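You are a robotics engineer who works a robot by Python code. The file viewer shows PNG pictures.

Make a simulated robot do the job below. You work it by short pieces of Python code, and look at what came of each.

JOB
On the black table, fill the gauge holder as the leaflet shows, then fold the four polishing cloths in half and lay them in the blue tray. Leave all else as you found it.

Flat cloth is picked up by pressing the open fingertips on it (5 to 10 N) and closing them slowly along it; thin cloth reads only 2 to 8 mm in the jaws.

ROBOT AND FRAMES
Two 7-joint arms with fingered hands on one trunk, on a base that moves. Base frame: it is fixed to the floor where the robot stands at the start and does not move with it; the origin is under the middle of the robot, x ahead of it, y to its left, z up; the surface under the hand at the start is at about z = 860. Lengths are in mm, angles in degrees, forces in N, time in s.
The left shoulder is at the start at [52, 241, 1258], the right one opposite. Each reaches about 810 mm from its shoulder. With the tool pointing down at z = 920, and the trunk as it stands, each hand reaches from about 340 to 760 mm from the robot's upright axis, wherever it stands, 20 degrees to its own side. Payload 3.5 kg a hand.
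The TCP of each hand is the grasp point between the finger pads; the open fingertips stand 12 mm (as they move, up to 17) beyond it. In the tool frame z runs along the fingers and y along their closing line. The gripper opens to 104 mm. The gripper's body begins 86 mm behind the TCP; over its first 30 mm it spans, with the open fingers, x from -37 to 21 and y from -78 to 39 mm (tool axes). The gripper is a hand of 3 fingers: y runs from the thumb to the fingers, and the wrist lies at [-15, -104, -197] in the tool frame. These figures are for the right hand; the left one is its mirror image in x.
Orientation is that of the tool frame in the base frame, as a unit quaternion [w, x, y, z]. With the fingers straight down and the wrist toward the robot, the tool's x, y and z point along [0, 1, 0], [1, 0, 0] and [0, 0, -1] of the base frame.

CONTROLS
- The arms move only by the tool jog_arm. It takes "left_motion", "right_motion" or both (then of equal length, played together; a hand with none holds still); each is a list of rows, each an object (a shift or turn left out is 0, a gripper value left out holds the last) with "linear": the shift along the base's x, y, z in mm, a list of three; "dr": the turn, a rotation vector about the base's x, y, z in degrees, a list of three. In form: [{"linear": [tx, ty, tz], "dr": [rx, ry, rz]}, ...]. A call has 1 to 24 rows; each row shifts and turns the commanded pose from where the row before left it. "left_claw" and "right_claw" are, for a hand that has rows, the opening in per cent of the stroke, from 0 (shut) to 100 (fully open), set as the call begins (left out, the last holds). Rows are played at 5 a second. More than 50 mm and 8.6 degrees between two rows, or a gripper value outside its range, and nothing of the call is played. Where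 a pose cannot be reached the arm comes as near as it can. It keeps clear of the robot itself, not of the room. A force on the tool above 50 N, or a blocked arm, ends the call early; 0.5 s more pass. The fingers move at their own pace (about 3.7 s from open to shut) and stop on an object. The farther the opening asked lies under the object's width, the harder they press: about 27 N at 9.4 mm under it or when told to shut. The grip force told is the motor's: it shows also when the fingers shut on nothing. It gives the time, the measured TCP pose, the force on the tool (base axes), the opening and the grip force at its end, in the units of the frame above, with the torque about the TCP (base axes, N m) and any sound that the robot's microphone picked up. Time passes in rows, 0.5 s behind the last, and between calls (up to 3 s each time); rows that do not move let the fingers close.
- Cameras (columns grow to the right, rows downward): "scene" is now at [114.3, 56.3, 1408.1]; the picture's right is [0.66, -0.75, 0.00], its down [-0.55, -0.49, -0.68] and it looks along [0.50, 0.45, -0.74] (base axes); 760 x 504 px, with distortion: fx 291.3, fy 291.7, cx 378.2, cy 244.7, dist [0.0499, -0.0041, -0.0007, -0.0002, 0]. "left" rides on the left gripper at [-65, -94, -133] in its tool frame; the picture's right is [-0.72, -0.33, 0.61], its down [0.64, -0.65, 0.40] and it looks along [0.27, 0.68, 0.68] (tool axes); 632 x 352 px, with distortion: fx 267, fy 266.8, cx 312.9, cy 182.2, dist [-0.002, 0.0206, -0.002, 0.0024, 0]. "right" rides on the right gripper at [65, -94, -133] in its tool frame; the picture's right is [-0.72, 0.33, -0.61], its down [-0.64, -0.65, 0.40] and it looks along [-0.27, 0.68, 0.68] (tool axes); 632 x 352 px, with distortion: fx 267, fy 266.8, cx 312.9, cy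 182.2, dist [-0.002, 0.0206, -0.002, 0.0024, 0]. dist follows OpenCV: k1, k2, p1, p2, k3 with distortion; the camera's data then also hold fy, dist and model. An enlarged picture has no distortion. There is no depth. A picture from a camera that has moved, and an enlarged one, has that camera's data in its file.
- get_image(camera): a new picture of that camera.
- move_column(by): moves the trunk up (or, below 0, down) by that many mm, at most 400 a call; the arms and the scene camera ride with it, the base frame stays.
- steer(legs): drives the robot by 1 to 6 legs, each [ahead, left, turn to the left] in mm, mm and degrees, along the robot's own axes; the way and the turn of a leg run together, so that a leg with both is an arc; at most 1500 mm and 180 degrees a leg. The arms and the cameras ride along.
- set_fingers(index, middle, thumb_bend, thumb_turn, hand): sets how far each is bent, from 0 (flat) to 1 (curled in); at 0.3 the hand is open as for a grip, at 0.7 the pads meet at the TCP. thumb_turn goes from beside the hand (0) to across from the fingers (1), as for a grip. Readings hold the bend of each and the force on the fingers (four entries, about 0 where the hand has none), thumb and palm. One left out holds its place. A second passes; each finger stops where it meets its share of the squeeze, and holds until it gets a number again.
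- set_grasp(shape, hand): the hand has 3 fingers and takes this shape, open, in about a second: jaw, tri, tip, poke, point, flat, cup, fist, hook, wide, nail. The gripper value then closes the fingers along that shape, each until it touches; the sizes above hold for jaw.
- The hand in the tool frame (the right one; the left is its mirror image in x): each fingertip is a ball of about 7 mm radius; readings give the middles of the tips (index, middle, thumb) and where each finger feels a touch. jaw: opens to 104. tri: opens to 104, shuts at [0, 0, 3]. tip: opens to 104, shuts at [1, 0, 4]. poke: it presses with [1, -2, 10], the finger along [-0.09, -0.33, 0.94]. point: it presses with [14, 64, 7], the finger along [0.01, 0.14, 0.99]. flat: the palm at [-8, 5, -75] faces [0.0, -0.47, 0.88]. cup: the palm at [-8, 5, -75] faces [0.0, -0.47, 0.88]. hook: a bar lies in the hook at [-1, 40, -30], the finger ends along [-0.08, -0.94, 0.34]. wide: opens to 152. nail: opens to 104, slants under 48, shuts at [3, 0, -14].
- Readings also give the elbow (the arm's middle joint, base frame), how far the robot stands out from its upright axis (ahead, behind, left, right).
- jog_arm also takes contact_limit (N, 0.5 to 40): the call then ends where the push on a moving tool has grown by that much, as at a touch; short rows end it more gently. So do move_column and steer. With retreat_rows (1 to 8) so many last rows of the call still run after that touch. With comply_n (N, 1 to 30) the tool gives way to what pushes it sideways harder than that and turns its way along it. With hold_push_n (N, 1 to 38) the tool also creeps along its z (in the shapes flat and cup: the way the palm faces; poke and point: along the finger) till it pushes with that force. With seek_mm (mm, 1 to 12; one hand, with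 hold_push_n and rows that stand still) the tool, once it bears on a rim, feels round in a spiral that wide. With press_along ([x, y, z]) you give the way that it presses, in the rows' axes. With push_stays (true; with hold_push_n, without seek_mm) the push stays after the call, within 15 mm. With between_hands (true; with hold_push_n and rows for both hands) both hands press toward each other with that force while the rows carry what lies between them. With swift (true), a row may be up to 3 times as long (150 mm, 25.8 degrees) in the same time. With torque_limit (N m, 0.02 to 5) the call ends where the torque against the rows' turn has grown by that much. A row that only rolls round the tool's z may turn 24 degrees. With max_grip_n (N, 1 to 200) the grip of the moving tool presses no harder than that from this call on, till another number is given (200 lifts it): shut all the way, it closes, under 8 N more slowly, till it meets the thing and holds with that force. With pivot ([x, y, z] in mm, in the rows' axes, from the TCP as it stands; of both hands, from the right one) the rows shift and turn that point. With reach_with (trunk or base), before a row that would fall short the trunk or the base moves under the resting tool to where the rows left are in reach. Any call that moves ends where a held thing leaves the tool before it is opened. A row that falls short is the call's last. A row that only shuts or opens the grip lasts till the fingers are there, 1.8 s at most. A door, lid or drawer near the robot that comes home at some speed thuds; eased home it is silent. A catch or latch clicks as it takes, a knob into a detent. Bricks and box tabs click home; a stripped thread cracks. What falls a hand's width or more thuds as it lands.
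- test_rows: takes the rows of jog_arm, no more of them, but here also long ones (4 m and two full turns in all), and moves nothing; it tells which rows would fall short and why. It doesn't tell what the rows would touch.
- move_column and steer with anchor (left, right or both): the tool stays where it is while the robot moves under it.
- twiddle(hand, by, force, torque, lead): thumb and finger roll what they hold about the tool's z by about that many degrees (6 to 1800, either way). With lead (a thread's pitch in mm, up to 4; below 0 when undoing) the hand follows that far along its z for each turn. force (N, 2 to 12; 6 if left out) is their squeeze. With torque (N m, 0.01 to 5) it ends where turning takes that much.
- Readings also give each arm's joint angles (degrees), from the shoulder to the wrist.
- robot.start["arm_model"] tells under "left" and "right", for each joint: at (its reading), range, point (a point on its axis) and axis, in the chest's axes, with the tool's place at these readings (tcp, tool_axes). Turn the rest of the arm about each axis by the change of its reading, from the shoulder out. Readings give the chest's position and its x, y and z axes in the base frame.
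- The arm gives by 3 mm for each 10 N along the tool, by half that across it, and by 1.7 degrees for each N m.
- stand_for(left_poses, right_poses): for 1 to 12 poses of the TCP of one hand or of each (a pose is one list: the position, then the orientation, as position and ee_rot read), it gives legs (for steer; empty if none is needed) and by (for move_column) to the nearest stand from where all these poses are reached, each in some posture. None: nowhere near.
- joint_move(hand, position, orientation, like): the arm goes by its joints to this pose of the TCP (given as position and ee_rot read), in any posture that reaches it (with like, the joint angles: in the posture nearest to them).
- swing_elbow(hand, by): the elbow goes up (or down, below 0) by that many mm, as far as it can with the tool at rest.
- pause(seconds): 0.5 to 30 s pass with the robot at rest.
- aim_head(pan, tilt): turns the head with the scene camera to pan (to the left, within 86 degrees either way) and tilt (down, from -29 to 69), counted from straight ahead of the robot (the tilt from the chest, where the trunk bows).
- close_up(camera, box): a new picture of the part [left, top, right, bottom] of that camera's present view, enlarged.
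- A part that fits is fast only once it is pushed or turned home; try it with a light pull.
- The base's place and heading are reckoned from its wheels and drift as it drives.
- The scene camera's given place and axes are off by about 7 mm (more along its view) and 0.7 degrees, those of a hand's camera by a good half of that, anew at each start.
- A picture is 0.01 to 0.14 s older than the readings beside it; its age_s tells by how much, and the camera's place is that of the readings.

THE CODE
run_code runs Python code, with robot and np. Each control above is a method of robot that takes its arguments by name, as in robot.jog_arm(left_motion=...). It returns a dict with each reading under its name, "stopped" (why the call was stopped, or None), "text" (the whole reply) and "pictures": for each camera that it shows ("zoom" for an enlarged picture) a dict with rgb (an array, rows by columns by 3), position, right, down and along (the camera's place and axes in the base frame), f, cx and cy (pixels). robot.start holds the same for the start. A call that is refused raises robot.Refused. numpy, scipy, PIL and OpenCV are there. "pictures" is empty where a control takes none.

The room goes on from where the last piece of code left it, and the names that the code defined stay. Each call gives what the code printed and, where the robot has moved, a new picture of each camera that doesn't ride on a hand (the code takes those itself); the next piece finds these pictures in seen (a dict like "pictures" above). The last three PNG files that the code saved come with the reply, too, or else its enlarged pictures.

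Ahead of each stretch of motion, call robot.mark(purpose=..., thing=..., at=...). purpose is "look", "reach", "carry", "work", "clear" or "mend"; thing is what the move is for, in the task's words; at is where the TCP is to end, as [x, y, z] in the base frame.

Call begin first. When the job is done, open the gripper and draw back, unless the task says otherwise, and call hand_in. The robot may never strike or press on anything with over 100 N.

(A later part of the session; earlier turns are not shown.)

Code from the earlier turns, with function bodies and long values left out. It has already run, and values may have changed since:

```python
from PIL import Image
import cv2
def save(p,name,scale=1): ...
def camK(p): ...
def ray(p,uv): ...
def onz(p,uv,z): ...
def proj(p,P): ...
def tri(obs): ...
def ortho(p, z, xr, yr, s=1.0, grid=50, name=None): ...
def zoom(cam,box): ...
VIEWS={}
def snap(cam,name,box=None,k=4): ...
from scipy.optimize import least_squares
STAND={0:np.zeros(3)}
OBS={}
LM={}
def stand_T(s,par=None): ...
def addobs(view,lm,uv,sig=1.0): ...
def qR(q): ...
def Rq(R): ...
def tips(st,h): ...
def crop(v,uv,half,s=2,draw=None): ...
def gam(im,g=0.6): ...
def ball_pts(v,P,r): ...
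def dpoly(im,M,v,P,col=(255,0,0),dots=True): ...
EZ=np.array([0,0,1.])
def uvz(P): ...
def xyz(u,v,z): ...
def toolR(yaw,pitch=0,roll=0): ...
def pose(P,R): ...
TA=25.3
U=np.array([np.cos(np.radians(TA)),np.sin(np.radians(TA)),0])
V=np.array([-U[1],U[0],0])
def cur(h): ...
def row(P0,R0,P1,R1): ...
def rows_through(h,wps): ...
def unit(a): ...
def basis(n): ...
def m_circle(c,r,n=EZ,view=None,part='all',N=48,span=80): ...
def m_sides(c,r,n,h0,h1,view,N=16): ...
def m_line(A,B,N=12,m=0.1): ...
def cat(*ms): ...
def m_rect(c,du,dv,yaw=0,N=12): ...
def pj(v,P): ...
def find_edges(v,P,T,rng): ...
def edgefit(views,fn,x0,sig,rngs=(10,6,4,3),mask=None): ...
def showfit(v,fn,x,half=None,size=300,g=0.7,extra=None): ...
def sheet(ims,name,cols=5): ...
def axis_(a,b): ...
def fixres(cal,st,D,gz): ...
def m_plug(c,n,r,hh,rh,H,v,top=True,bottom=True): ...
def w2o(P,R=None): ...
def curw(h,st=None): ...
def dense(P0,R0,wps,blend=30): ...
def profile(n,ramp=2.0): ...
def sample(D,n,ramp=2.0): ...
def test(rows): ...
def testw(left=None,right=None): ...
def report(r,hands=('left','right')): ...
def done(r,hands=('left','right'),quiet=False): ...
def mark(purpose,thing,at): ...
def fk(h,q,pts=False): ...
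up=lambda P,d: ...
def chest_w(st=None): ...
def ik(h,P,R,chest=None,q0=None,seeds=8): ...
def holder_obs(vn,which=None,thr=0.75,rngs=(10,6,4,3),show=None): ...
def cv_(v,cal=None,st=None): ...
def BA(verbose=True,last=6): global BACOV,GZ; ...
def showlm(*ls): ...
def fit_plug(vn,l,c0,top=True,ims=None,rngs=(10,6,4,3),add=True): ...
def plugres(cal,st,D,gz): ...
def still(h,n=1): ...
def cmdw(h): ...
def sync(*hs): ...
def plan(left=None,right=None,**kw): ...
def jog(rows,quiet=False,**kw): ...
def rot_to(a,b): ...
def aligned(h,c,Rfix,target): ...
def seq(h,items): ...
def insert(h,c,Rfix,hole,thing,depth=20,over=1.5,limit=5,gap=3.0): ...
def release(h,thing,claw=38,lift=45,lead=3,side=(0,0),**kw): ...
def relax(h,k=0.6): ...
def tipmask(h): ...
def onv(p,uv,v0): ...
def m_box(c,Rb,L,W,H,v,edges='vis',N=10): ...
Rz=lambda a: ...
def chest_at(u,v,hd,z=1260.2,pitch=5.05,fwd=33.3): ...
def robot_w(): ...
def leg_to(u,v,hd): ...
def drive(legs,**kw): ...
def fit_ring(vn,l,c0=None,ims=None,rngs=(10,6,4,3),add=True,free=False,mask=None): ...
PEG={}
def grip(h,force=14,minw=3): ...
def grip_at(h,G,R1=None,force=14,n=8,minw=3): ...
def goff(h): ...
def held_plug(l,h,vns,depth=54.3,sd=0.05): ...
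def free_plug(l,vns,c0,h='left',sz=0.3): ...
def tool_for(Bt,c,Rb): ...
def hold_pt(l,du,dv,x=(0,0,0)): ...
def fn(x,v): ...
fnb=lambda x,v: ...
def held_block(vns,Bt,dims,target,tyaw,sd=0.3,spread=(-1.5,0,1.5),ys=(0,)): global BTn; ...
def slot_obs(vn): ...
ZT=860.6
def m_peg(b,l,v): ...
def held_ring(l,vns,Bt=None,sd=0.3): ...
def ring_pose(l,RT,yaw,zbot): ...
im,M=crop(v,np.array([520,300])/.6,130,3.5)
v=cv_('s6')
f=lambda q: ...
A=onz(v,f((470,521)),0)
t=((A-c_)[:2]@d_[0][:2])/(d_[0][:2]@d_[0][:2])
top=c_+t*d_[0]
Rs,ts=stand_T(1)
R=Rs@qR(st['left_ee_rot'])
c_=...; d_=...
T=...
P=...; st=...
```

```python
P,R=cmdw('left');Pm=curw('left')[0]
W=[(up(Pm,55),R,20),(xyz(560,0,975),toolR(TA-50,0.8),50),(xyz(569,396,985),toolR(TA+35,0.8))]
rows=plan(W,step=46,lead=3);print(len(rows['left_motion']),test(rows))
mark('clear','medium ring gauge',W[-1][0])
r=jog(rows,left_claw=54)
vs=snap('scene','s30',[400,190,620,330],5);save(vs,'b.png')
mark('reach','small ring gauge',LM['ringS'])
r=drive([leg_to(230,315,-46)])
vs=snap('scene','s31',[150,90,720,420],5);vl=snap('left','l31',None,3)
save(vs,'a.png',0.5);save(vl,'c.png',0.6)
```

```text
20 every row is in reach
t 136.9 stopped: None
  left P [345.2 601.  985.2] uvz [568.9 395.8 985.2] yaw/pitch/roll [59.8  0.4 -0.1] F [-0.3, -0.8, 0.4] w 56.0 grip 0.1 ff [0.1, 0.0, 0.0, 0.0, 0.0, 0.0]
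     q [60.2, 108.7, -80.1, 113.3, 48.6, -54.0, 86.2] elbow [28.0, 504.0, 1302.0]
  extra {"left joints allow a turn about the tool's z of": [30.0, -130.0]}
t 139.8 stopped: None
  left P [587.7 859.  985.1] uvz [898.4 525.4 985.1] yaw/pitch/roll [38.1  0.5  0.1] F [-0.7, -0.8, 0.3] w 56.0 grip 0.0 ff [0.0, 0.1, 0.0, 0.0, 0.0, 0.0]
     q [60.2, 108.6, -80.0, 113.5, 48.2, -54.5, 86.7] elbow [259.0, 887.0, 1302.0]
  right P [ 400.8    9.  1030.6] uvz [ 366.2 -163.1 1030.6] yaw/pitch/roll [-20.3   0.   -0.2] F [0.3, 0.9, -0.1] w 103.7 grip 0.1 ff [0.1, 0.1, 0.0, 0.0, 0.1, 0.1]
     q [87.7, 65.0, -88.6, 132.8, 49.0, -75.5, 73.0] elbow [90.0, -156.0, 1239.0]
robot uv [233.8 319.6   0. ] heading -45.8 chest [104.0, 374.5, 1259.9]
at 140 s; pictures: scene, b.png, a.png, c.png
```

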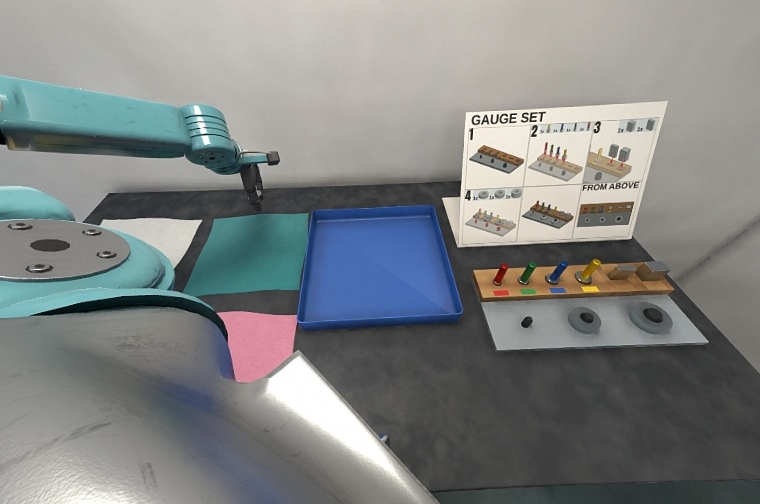

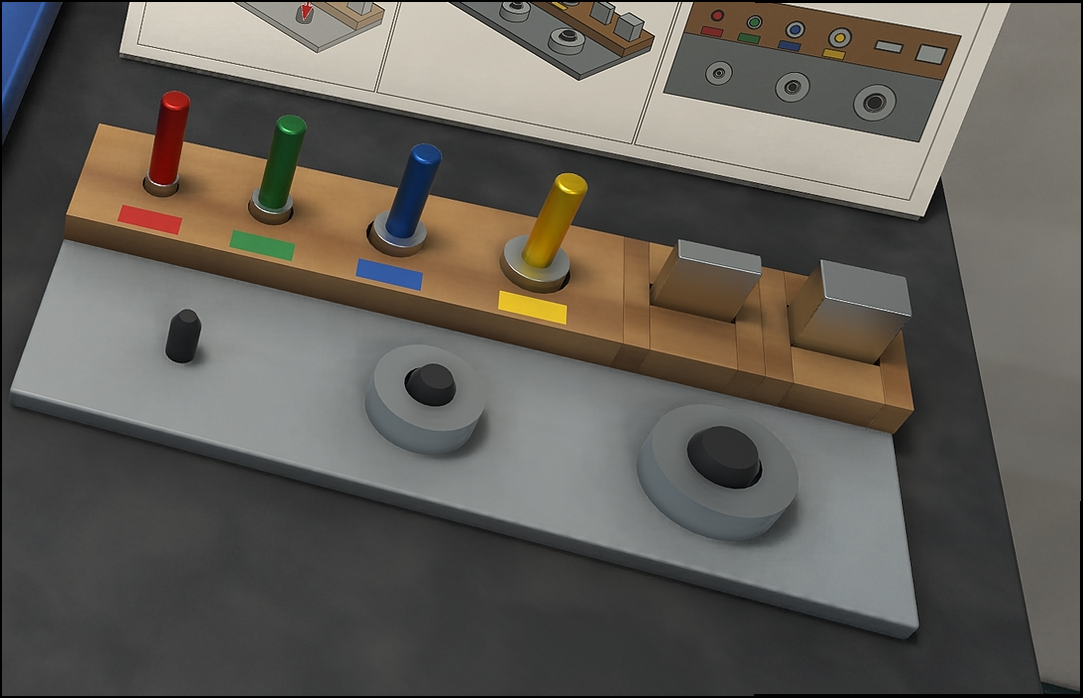

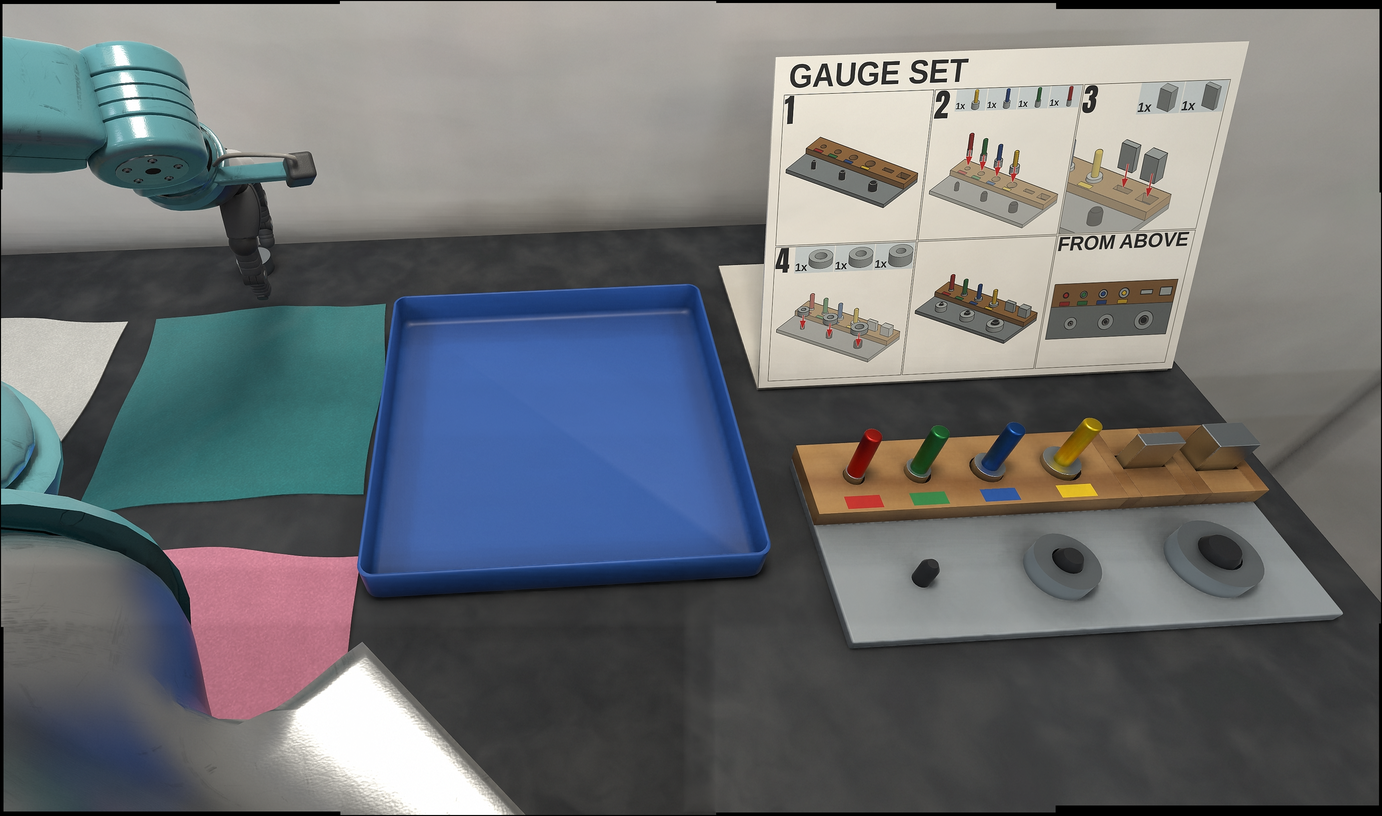

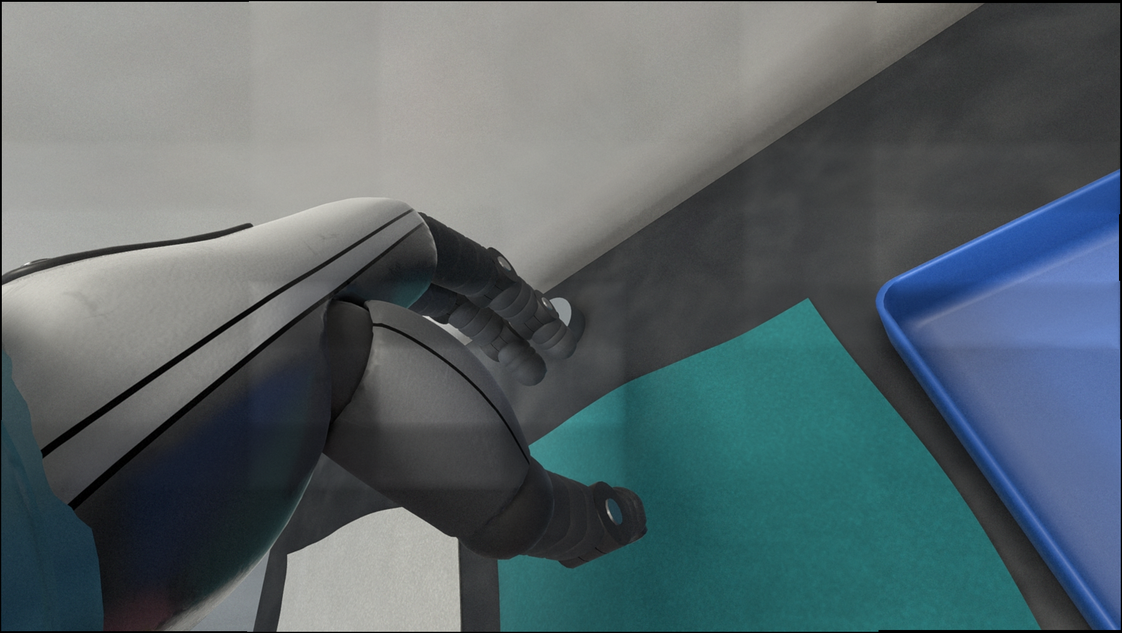

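```python
for l,q in dict(lR=(864.5,501.5),lG=(929,498),lB=(1000.5,494.5),lY=(1077,490.5),fTL=(776,57),fBL=(758,386),fBR=(1171,366),wBL=(795,447),wFL=(817,515.5)).items(): addobs('s31',l,np.array(q)/.5,2)
BA(False);print(holder_obs('s31',['lR','lG','lB','lY'],rngs=(4,3,3)));BA(last=1)
Rl=toolR(TA+50,0.8);G=np.r_[LM['ringS'][:2],875.5]-Rl@[0.8,-0.7,0]
W=[(up(G,48)-U*6,Rl,25),(G,Rl)]
rows=plan(W,step=30);print(len(rows['left_motion']),test(rows))
mark('reach','small ring gauge',G)
r=jog(rows,left_claw=54);print(G,r['left_fingertips'])
vl=snap('left','l32',[230,130,460,350],4)
ims=[];c=fit_ring('l32','S',ims=ims,rngs=(22,14,8,5,3),mask=tipmask('left'));sheet(ims,'c.png')
P,R=curw('left');print('ring in tool',R.T@(c-P),R.T@(LM['ringS']-P));save(vl,'a.png',0.7)
```

```text
{'lR': ([0.5, -0.5], 1.0), 'lG': ([0.6, -0.5], 1.0), 'lB': ([0.8, -0.5], 1.0), 'lY': ([1.0, -0.5], 1.0)}
scene [-5.49, -0.01, 3.31, -0.52, -0.59, -0.08] +- [0.7, 0.69, 0.56, 0.05, 0.05, 0.03]
left [-0.88, 1.35, 2.81, -0.1, -0.18, -0.03] +- [0.41, 0.38, 0.54, 0.06, 0.07, 0.05]
right [1.06, -2.64, 8.09, -0.36, 0.27, 0.36] +- [0.58, 0.52, 0.69, 0.07, 0.07, 0.07]
stand 2 [-1.42, 1.47, 0.08] +- [0.38, 0.54, 0.05]
stand 3 [-0.78, -4.48, -0.03] +- [0.8, 1.18, 0.11]
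{'head': 885.3, 'ring': 878.1, 'wood': 890.4}
s31 9 rms px 2.38 max 5.63 wFL vp [0.0, 0.1, 0.11, -0.01, -0.02, 0.01]
11 every row is in reach
t 142.3 stopped: None
  left P [693.4 979.8 876. ] uvz [1045.6  589.5  876. ] yaw/pitch/roll [75.4  0.7 -0.1] F [-0.4, -0.3, 0.5] w 56.0 grip 0.0 ff [0.0, 0.1, 0.0, 0.0, 0.0, 0.0]
     q [57.0, 68.8, -75.5, 40.6, 56.3, -55.6, 85.4] elbow [406.0, 808.0, 1180.0]
  extra {"left joints allow a turn about the tool's z of": [40.0, -10.0]}
[693.3 979.9 875.5] [[-6.3, 35.3, 4.2], [10.3, 35.4, 3.5], [-0.2, -35.8, 2.6]]
l32 ringS [692.38, 978.77, 19.0, 7.84] 0.98
ring in tool [ 0.7 -1.2 -2.2] [ 0.9 -0.5 -2.2]
at 142 s; pictures: scene, c.png, a.png
```

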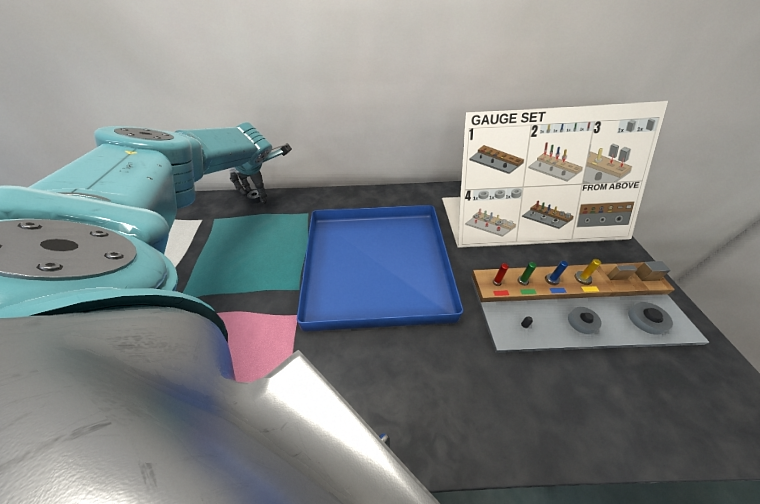

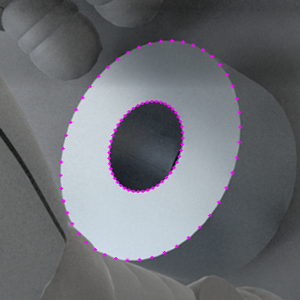

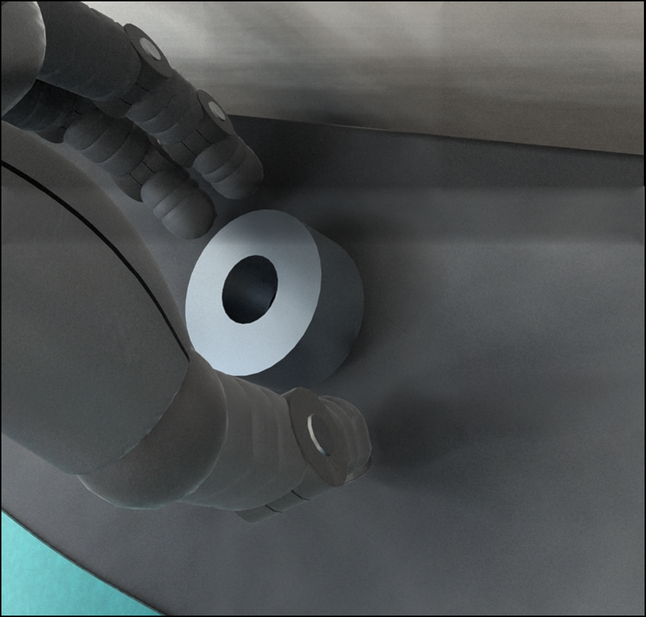

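```python
OBS.pop(('s31','wFL'));BA(False)
r=grip('left',14,minw=22);print(r['left_fingertips'])
P,R=curw('left');RT=(R.T@(np.r_[c[:2],878.3]-P),R.T@EZ)
H,R2=ring_pose('S',RT,-72,903);P,R=cmdw('left')
rows=plan([(up(P,52)-U*8,R,25),(xyz(820,400,955),toolR(TA-10),100),(xyz(610,130,950),toolR(TA-62),70),(up(H,26),R2,18),(H,R2)],n=24);print(max(np.linalg.norm(w['linear']) for w in rows['left_motion']),max(np.linalg.norm(w['dr']) for w in rows['left_motion']),test(rows))
mark('carry','small ring gauge',up(H,-30))
r=jog(rows);print(H)
vl=snap('left','l33',[230,100,520,350],4);vs=snap('scene','s33',[450,230,650,370],5)
print(holder_obs('s33',['lR','lG','lB','lY'],rngs=(4,3,3)));BA(False)
c,n,RT=held_ring('S',['l33','s33'],RT);save(vl,'b.png',0.6)
```

```text
t 144.2 stopped: None
  left P [693.4 979.9 876.1] uvz [1045.7  589.6  876.1] yaw/pitch/roll [75.3  0.8 -0.2] F [0.7, -0.3, 0.6] w 28.3 grip 14.3 ff [8.7, 4.7, 0.0, 0.0, 12.8, 0.0]
     q [57.0, 68.8, -75.6, 40.8, 56.1, -55.6, 85.6] elbow [404.9, 808.0, 1181.0]
  extra {'left_mean force': [-0.02, -0.34, 0.69], 'left_touch': [[-4.4, 17.2, 3.6], [9.8, 16.3, 3.2], [0.4, -19.3, 3.0]], 'right_mean force': [0.43, 0.65, 0.25], "left joints allow a turn about the tool's z of": [40.0, -10.0]}
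[[-5.7, 19.9, 4.0], [11.3, 21.7, 4.6], [0.1, -23.7, 2.8]]
41.200644404311696 7.1035593800537455 every row is in reach
t 149.3 stopped: None
  left P [553.8 234.7 919.6] uvz [601.  -24.4 919.6] yaw/pitch/roll [-46.6   0.7  -0.5] F [-0.4, -0.3, -0.3] w 27.7 grip 14.0 ff [8.2, 4.7, 0.1, 0.0, 12.8, 0.0]
     q [68.2, 26.8, -83.3, 100.5, 36.2, -63.7, 54.0] elbow [483.0, 607.0, 1134.0]
  extra {'left_touch': [[-4.1, 15.9, 5.0], [8.8, 16.2, 3.9], [1.4, -20.1, 3.8]], "left joints allow a turn about the tool's z of": [120.0, -140.0]}
[553.6 235.4 918.6]
{'lR': ([0.2, -0.3], 1.0), 'lG': ([0.3, -0.2], 0.56), 'lB': ([0.1, 0.1], 0.5), 'lY': ([0.5, -0.5], 1.0)}
[0.09, 0.49, 1.01, 0.21, -0.22] 0.45 tilt [ 0.5 -0.3] to peg [-0.05, 0.04, -33.17]
at 149 s; pictures: scene, a.png, b.png
```

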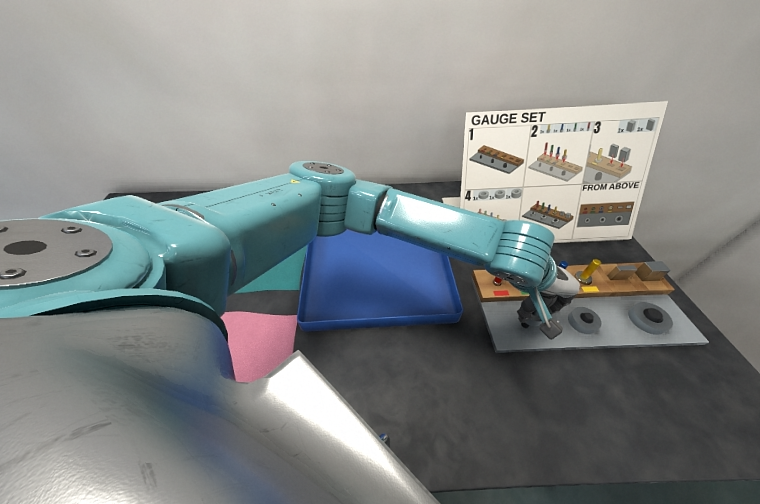

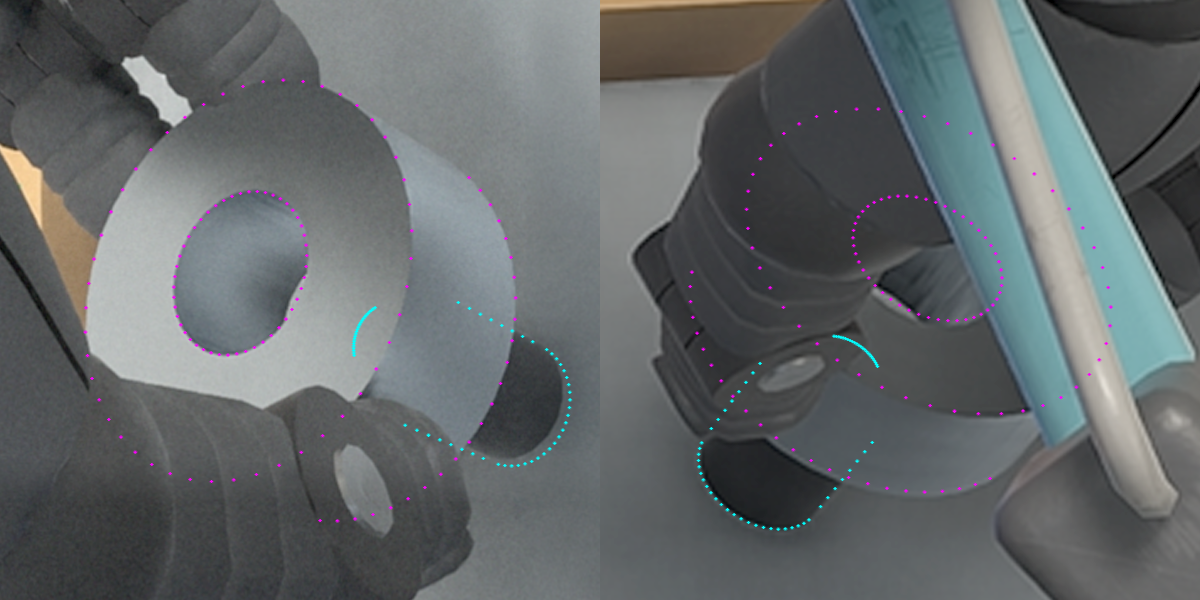

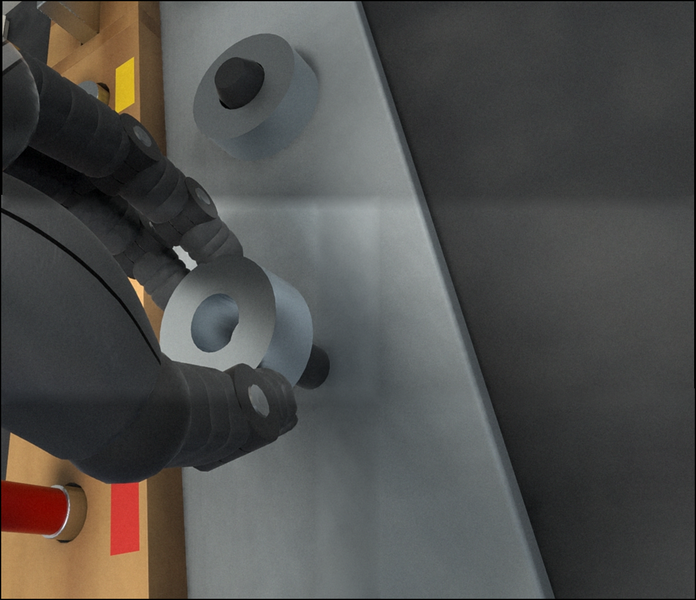

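```python
v=cv_('l33');x,inl,E=edgefit([v],lambda x,v:m_circle(np.r_[x,PEG['S'][2]],6.92,EZ,v,'near',span=75),PEG['S'][:2],[2,2],rngs=(8,5,3));print(x-PEG['S'][:2],inl)
tgt=np.r_[PEG['S'][:2]+0.7*(x-PEG['S'][:2]),PEG['S'][2]]
r=insert('left',c-[0,0,0.7],rot_to(n,EZ),up(tgt,24),'small ring gauge',depth=24,over=1.5,limit=6)
a=zoom('left',[230,130,460,330])
```

```text
[ 1.1 -0.6] 1.0
expected end z 887.1342760405923
t 152.2 stopped: stopped in row 10 (left hand): the force on the tool changed by as much as was asked; the commanded pose now lies on the row's line, as far along as the tool got
  left P [554.  234.5 888.2] uvz [601.1 -24.8 888.2] yaw/pitch/roll [-46.5   1.3  -0. ] F [-0.6, 0.0, 2.0] w 27.5 grip 14.1 ff [8.4, 4.7, 0.0, 0.0, 13.4, 0.0]
     q [64.7, 25.8, -84.4, 97.5, 31.6, -60.5, 54.5] elbow [475.0, 605.0, 1117.0]
  extra {'left_touch': [[-3.7, 16.6, 3.6], [9.3, 16.3, 5.0], [0.7, -19.2, 2.5]], "left joints allow a turn about the tool's z of": [110.0, -130.0], 'stopped in row 10 (left hand)': "the force on the tool changed by as much as was asked; the commanded pose now lies on the row's line, as far along as the tool got"}
   sync left [ 0.   0.7 -3.6]
at 152 s; pictures: scene, 690_zoom.png
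```

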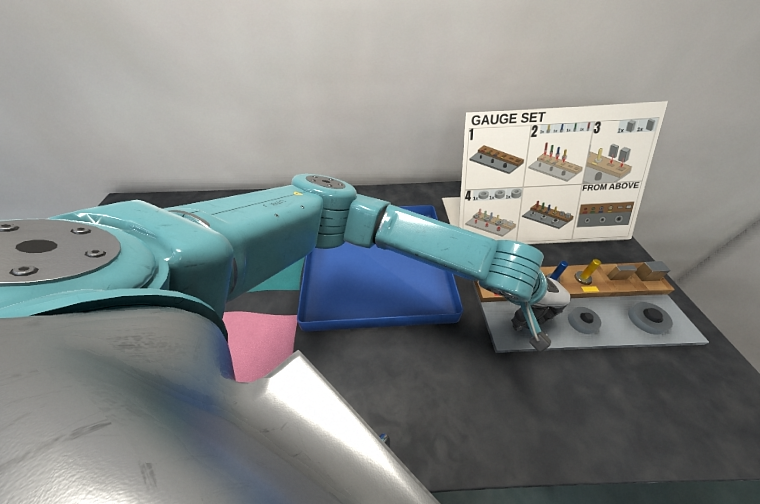

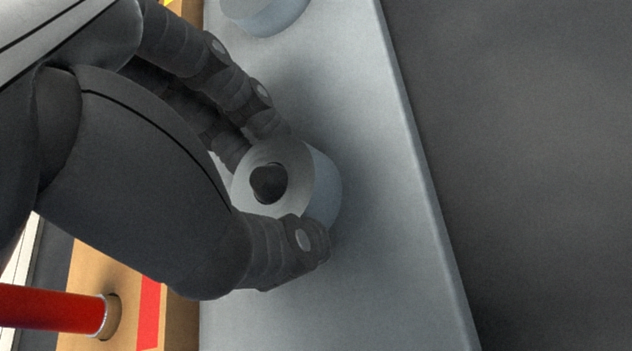

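```python
def orthouv(v,z,ur,vr,s=1.5,grid=50):
    if isinstance(v,str): v=cv_(v)
    us=np.arange(ur[1],ur[0],-1/s);vs_=np.arange(vr[1],vr[0],-1/s);A,B=np.meshgrid(us,vs_,indexing='ij')
    Pw=A[...,None]*U+B[...,None]*V+z*EZ
    q=pj(v,Pw).astype(np.float32);q[((Pw-v['position'])@v['along'])<10]=-1e4
    im=cv2.remap(v['rgb'],q[...,0],q[...,1],cv2.INTER_CUBIC)
    if grid:
        ov=im.copy();gu=np.arange(np.ceil(ur[0]/grid)*grid,ur[1],grid);gv=np.arange(np.ceil(vr[0]/grid)*grid,vr[1],grid)
        for x in gu: r_=int(round((ur[1]-x)*s));cv2.line(ov,(0,r_),(im.shape[1],r_),(255,255,255),1)
        for y in gv: c_=int(round((vr[1]-y)*s));cv2.line(ov,(c_,0),(c_,im.shape[0]),(255,255,255),1)
        im=cv2.addWeighted(ov,0.3,im,0.7,0)
        for x in gu: cv2.putText(im,str(int(x)),(0,int(round((ur[1]-x)*s))),0,0.45,(255,60,60),1,cv2.LINE_AA)
        for y in gv: cv2.putText(im,str(int(y)),(int(round((vr[1]-y)*s)),12),0,0.45,(255,60,60),1,cv2.LINE_AA)
    return im
Image.fromarray(orthouv('s1b',ZT+2,(350,1050),(380,1050),1.5)).save('a.png')
Image.fromarray(orthouv('s0',ZT+2,(350,750),(380,800),2)).save('b.png')
Image.fromarray(orthouv('s31',ZT+2,(560,1050),(60,760),2)).save('c.png')
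ob={'FR':[('s31',(766,549)),('s6',(563,560)),('s0',(738,424))],'BR':[('s31',(696,286)),('s6',(600,290)),('s0',(796,250))],'FL':[('s31',(361,573)),('s6',(178,510)),('s0',(450,358))],'BL':[('s31',(397,298)),('s6',(310,269))]}
for k,o in ob.items(): X,e=tri([(cv_(n),np.array(q)/.5) for n,q in o]);print(k,uvz(X),e)
```

```text
FR [626.3  98.1 888.3] [0.9, 1.3, 0.4]
BR [933.4  97.3 898.8] [0.7, 1.7, 1.3]
FL [624.  412.3 899.6] [1.5, 0.9, 0.6]
BL [925.5 409.5 906.8] [1.1, 1.1]
at 152 s; pictures: a.png, b.png, c.png
```

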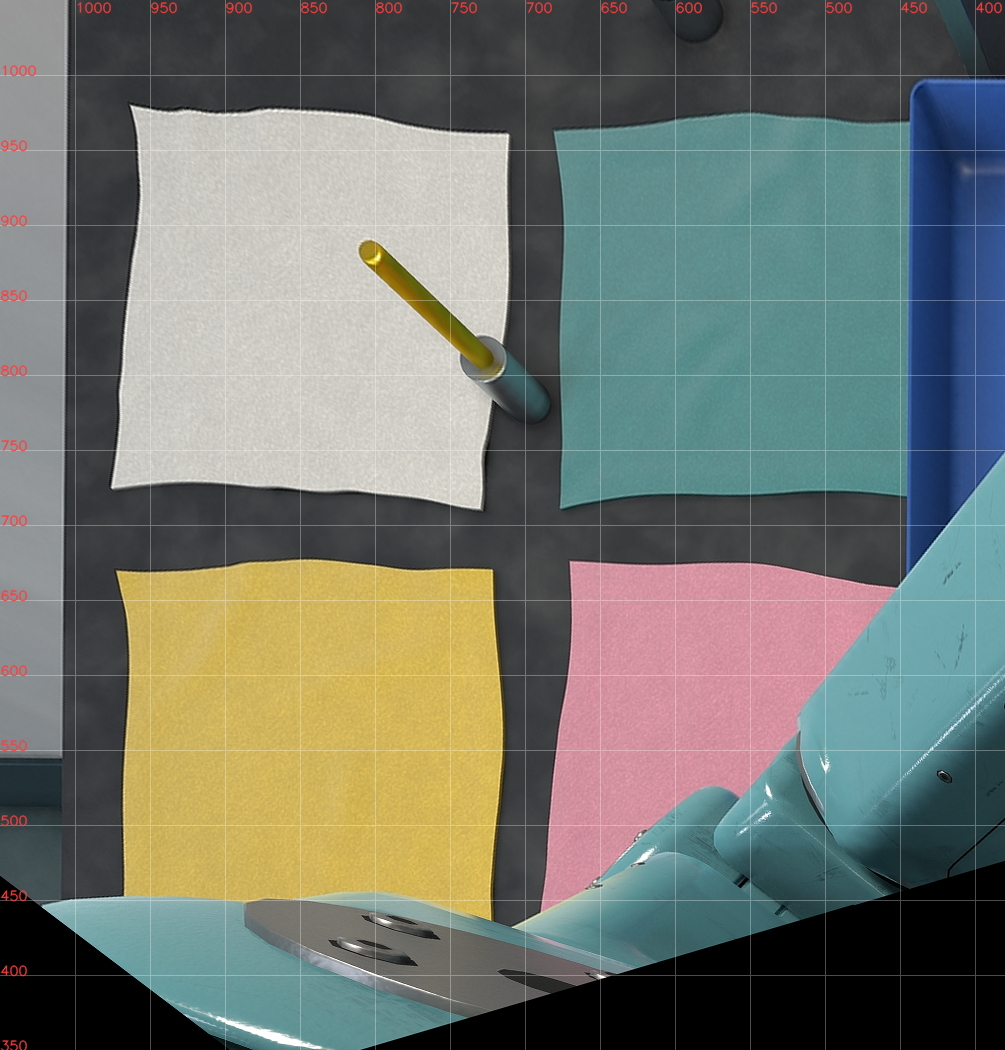

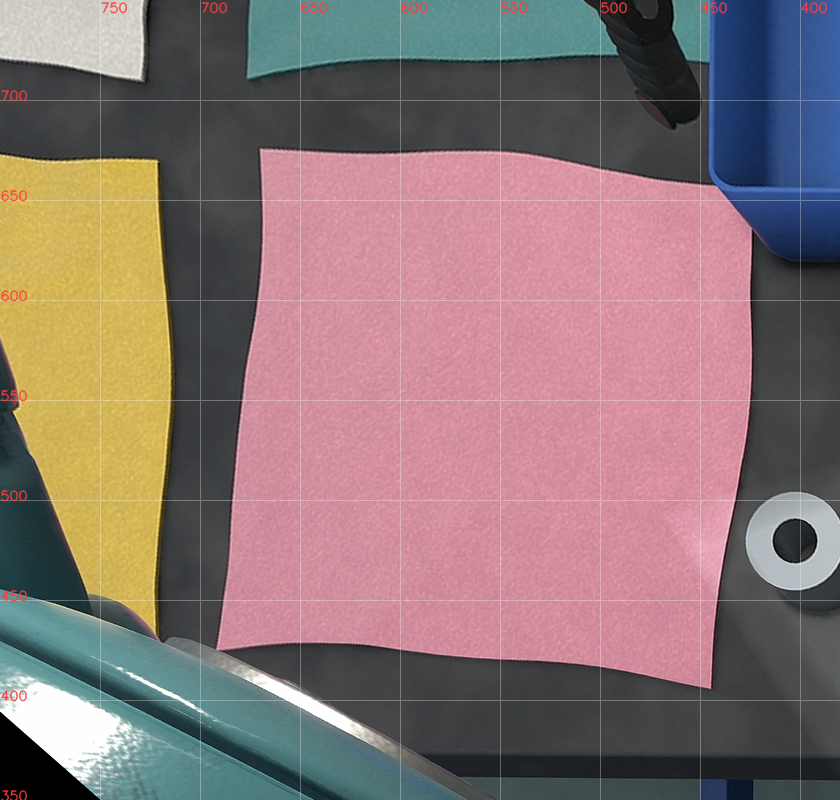

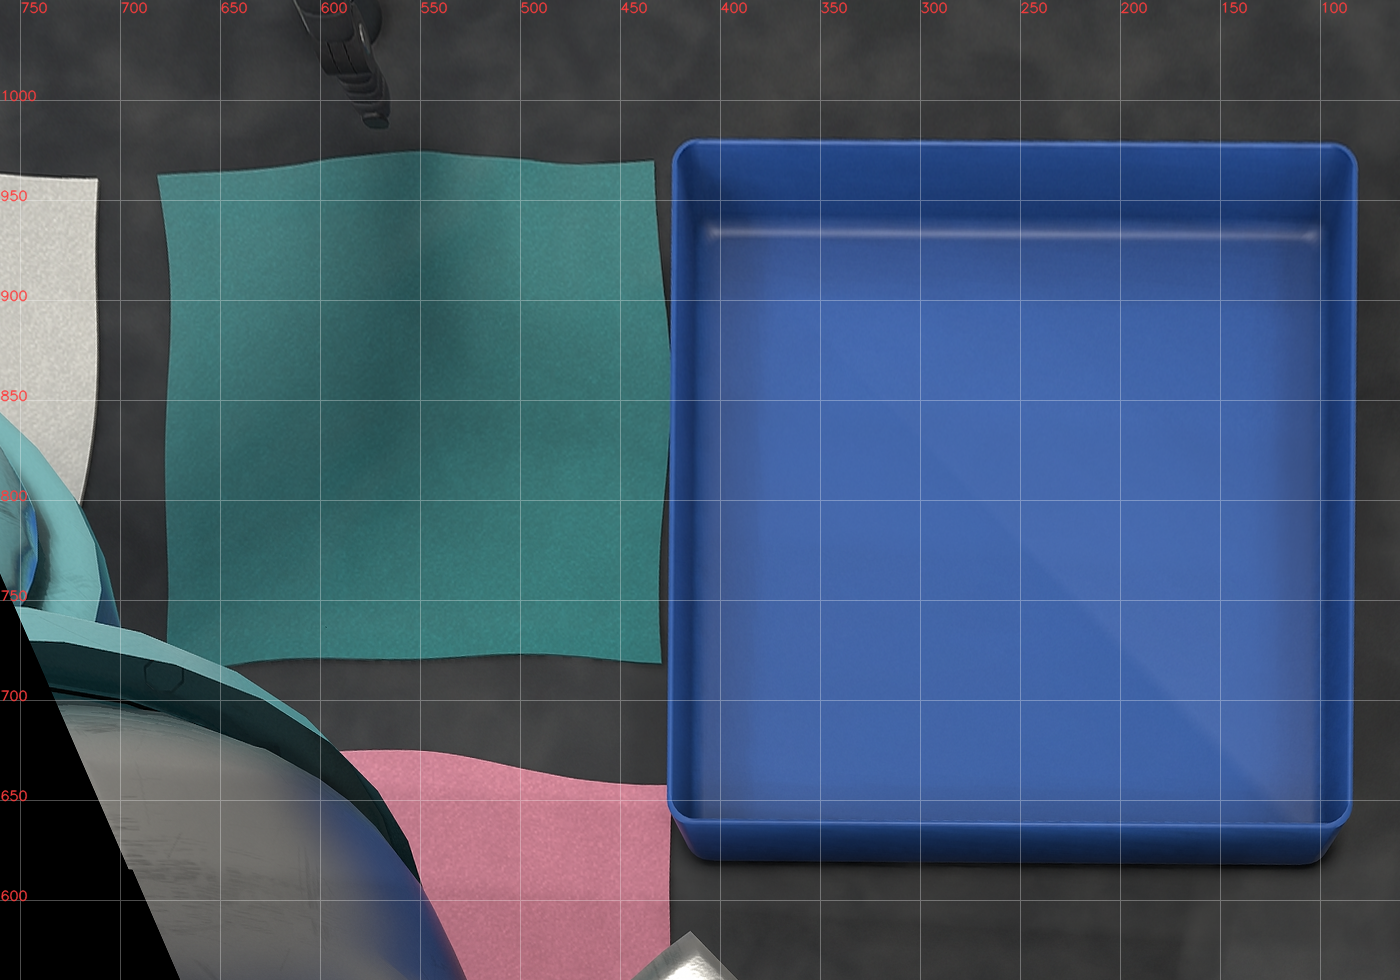

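```python
def relp(x,y,z,yaw=0,pitch=0):
    p,h=robot_w();return (p+Rz(h)@[x,y,0]+[0,0,z],toolR(h+yaw,pitch))
P,R=cmdw('left');P1=(up(P,70),R)
for half in(100,95,88):
    for toe in(0,8):
        L=[P1]+[relp(x,half,z,-toe,p) for x,z,p in((430,985,1),(400,872,1),(420,1030,1),(600,1030,10),(720,990,15),(620,875,20),(470,875,20),(670,872,1))]
        Rr=[cmdw('right')]+[relp(x,-half,z,toe,p) for x,z,p in((430,985,1),(400,872,1),(420,1030,1),(600,1030,10),(720,990,15),(620,875,20),(470,875,20),(670,872,1))]
        print(half,toe,testw(L,Rr)[:700])
```

```text
100 0 every row is in reach
100 8 every row is in reach
95 0 every row is in reach
95 8 every row is in reach
88 0 every row is in reach
88 8 every row is in reach
at 152 s; pictures: scene
```

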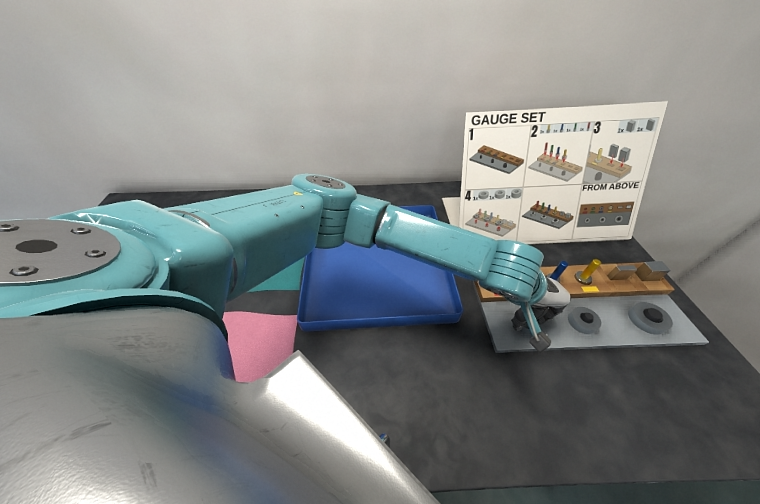

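```python
r=release('left','small ring gauge',claw=50,lift=60)
L=[relp(440,100,985,-2,1.3)];Rr=[relp(440,-100,985,2,1.3)]
rows=plan(L,Rr,step=35);print(len(rows['left_motion']),test(rows))
mark('reach','pink polishing cloth',xyz(541,557,873))
r=jog(rows,left_claw=50,right_claw=50)
vs=snap('scene','s34',[450,230,720,370],5);save(vs,'b.png')
r=drive([leg_to(135,557,0)])
r=done(robot.aim_head(pan=-8,tilt=48),quiet=True)
vs=snap('scene','s35',[60,80,700,430],4);save(vs,'a.png',0.6)
```

```text
t 155.0 stopped: None
  left P [554.6 235.  947.7] uvz [601.8 -24.6 947.7] yaw/pitch/roll [-46.5   1.3  -0. ] F [0.1, -0.6, 0.0] w 51.1 grip 0.1 ff [0.0, 0.1, 0.0, 0.1, 0.1, 0.1]
     q [69.6, 27.2, -80.7, 103.3, 37.7, -67.5, 53.2] elbow [486.0, 609.0, 1142.0]
  extra {"left joints allow a turn about the tool's z of": [120.0, -140.0]}
6 every row is in reach
t 156.7 stopped: None
  left P [523.7 322.1 984.6] uvz [611.1  67.4 984.6] yaw/pitch/roll [-22.6   1.5  -0. ] F [0.2, -0.4, -0.1] w 51.1 grip 0.2 ff [0.1, 0.0, 0.0, 0.0, 0.1, 0.1]
     q [68.0, 36.1, -77.5, 125.9, 31.7, -93.1, 79.4] elbow [481.0, 656.0, 1145.0]
  right P [452.5 134.4 984.7] uvz [466.5 -71.8 984.7] yaw/pitch/roll [-18.6   1.1   0. ] F [-0.1, 0.1, 0.2] w 52.7 grip 0.1 ff [0.0, 0.0, 0.0, 0.0, 0.0, 0.0]
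     q [82.3, 36.0, -92.8, 125.4, 37.5, -87.0, 89.9] elbow [223.0, -91.0, 1199.0]
  extra {"left joints allow a turn about the tool's z of": [240.0, -90.0], "right joints allow a turn about the tool's z of": [90.0, -240.0]}
t 159.5 stopped: None
  left P [232.5 843.8 984.4] uvz [570.8 663.5 984.4] yaw/pitch/roll [23.1  1.4 -0. ] F [0.0, 0.5, 0.3] w 51.1 grip 0.0 ff [0.0, 0.0, 0.0, 0.0, 0.0, 0.0]
     q [68.0, 36.1, -77.6, 125.8, 31.7, -93.1, 79.3] elbow [-33.0, 1046.0, 1145.0]
  right P [317.7 662.2 985.2] uvz [570.3 462.9 985.2] yaw/pitch/roll [27.3  1.1 -0. ] F [-0.5, 0.5, 0.1] w 52.6 grip 0.0 ff [0.0, 0.1, 0.0, 0.0, 0.1, 0.0]
     q [82.3, 36.1, -92.7, 125.5, 37.5, -86.9, 89.9] elbow [323.0, 340.0, 1199.0]
robot uv [128.4 561.9   0. ] heading 0.1 chest [-93.8, 579.8, 1259.4]
at 161 s; pictures: scene, b.png, a.png
```

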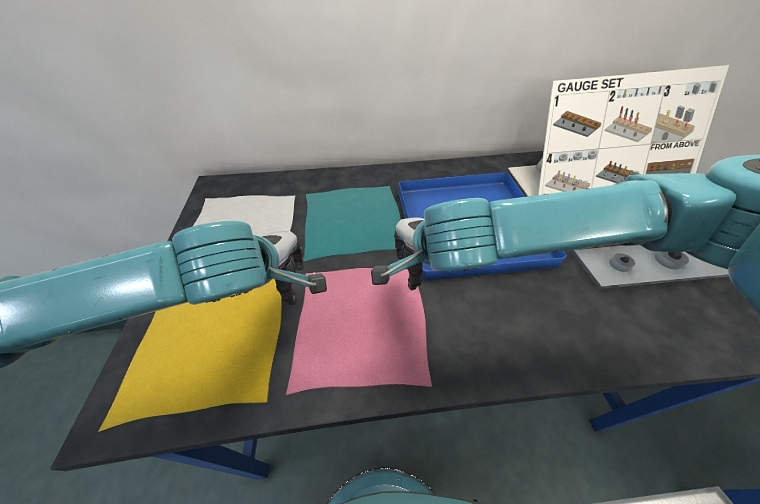

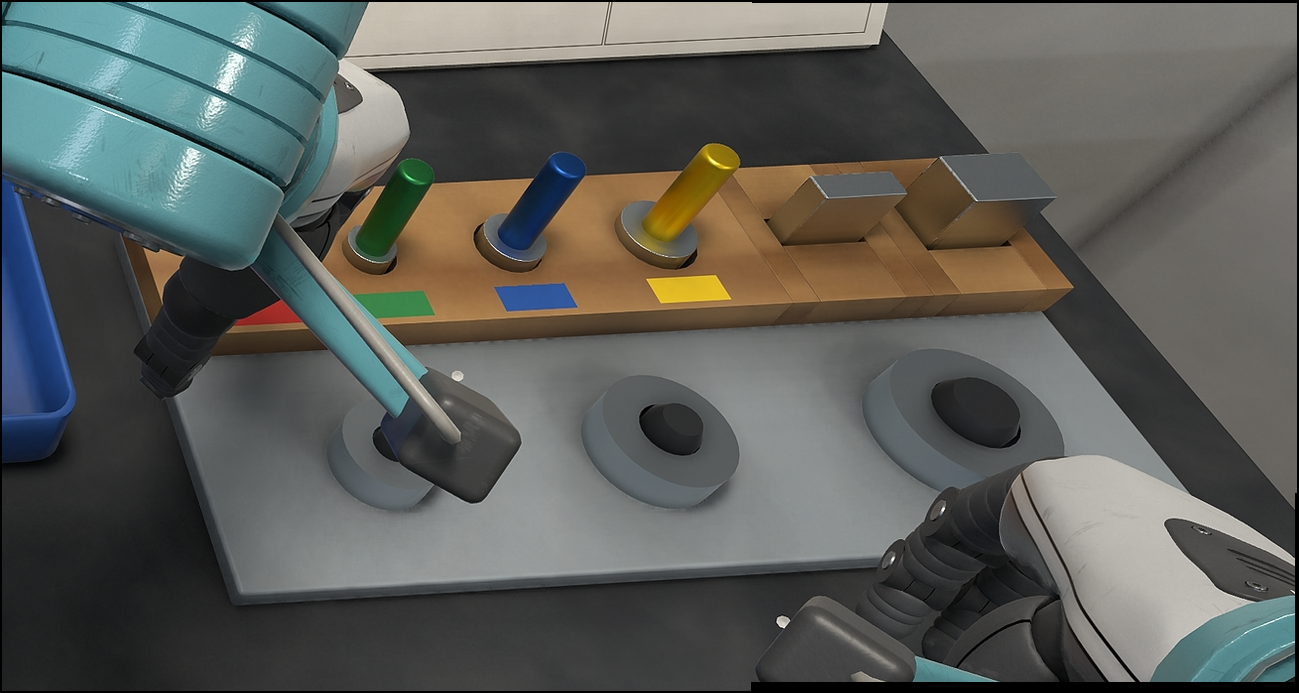

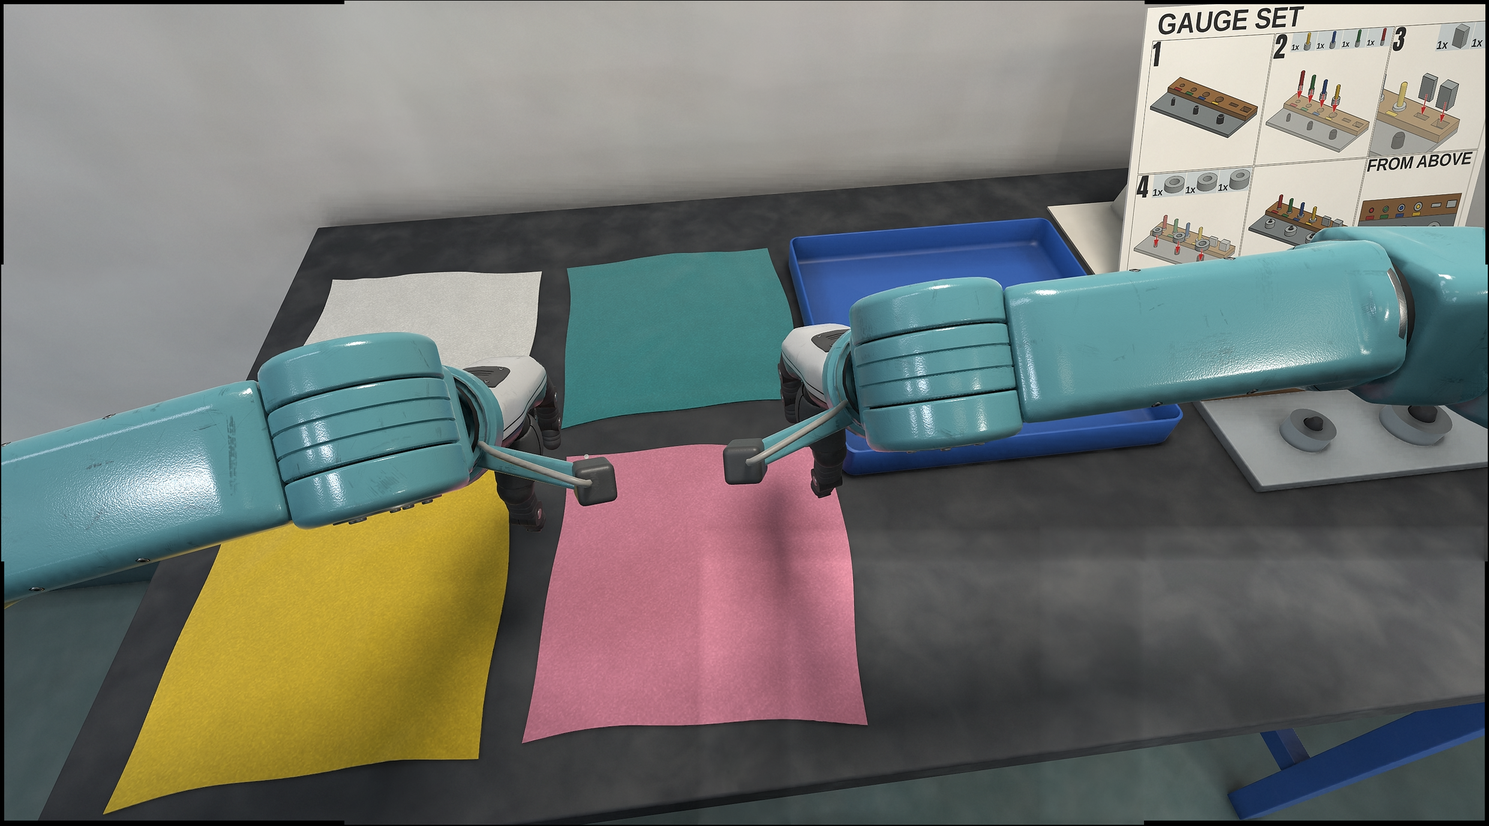

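```python
ZC=ZT+1.5
def corner(vn,q,z=None,win=7):
    v=cv_(vn);g=cv2.cvtColor(v['rgb'],cv2.COLOR_RGB2GRAY)
    p=cv2.cornerSubPix(g,np.array([[q]],np.float32),(win,win),(-1,-1),(3,40,0.01))[0,0]
    if np.linalg.norm(p-q)>5: p=np.array(q,float)
    return p,onz(v,p.astype(float),ZC if z is None else z)
REF={}
for k,q in dict(wBL=(583,114),wBR=(799,160),tBL=(829,164),tFL=(666,322),pBL=(643,351),wFR=(608,311),yBR=(580,343),yBL=(319,291),wFL=(370,253)).items(): REF[k]=corner('s1b',np.array(q)/.8)[1]
for k,q in dict(pFR=(313,531),pFL=(113,462)).items(): REF[k]=corner('s0',np.array(q)/.5)[1]
for k,q in dict(tBR=(385,305),tFR=(363,494)).items(): REF[k]=corner('s31',np.array(q)/.5)[1]
REF['foot']=corner('s31',np.array((719,266))/.5,ZT+2.5)[1];REF['tabBL']=onz(cv_('s1b'),np.array((621,60))/.8,ZT)
def register(vn,d,scale,apply=True):
    A=np.array([corner(vn,np.array(q)/scale,REF[k][2])[1] for k,q in d.items()]);B=np.array([REF[k] for k in d]);s=VIEWS[vn]['stand'];Rs,ts=stand_T(s)
    Ao=(A-ts)@Rs
    def res(p):
        R_,t_=stand_T(s,p);return (Ao@R_.T+t_-B)[:,:2].ravel()
    r_=least_squares(res,STAND[s],loss='soft_l1');print('stand',s,STAND[s].round(2).tolist(),'->',r_.x.round(2).tolist(),{k:e.round(1).tolist() for k,e in zip(d,res(r_.x).reshape(-1,2))})
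    if apply: STAND[s]=r_.x
register('s35',dict(wBL=(333,280),wBR=(541,272),tBL=(568,268),tBR=(767,249),tFL=(562,428),pFL=(523,743),pFR=(867,724),foot=(1048,206),tabBL=(318,228)),0.6)
print({k:uvz(p)[:2] for k,p in REF.items()})
Image.fromarray(orthouv('s35',ZC,(350,1050),(380,1050),1.5)).save('a.png')
b=seen['scene'];vv=cv_('s35');bb=dict(VIEWS['s35']['base']);bb.update({k:vv[k] for k in('position','right','down','along')})
print('left leg foot',uvz(onz(bb,np.array([[268,479],[268,463],[245,470]]),0)),'table corner',uvz(onz(bb,(52,468),ZT)));print(uvz(robot_w()[0]))
a=zoom('scene',[130,420,330,504]);Image.fromarray(gam(a['rgb'],.6)).save('b.png')
```

```text
stand 4 [-0.92, -4.07, -0.03] -> [0.42, -6.66, 0.36] {'wBL': [0.0, -3.0], 'wBR': [0.3, -0.1], 'tBL': [-0.4, -0.2], 'tBR': [0.6, -0.3], 'tFL': [-0.9, 1.1], 'pFL': [-0.2, 1.0], 'pFR': [0.2, -0.2], 'foot': [1.0, -1.1], 'tabBL': [-0.6, 2.2]}
{'wBL': array([981.4, 964.3]), 'wBR': array([961.7, 711.6]), 'tBL': array([964. , 681.6]), 'tFL': array([711.5, 677.4]), 'pBL': array([676.9, 671.2]), 'wFR': array([710.9, 730. ]), 'yBR': array([670.9, 722.4]), 'yBL': array([670.6, 973.8]), 'wFL': array([724.9, 976.9]), 'pFR': array([406. , 445.3]), 'pFL': array([425.6, 692.5]), 'tBR': array([970.4, 433.3]), 'tFR': array([718.5, 427.8]), 'foot': array([1007.2,   51.3]), 'tabBL': array([1093.3, 1006.3])}
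left leg foot [[ 404.7  954.7    0. ]
 [ 451.8  961.3    0. ]
 [ 443.3 1043.3    0. ]] table corner [ 380.1 1013.1  860.6]
[128.4 559.2   0. ]
at 161 s; pictures: a.png, b.png
```

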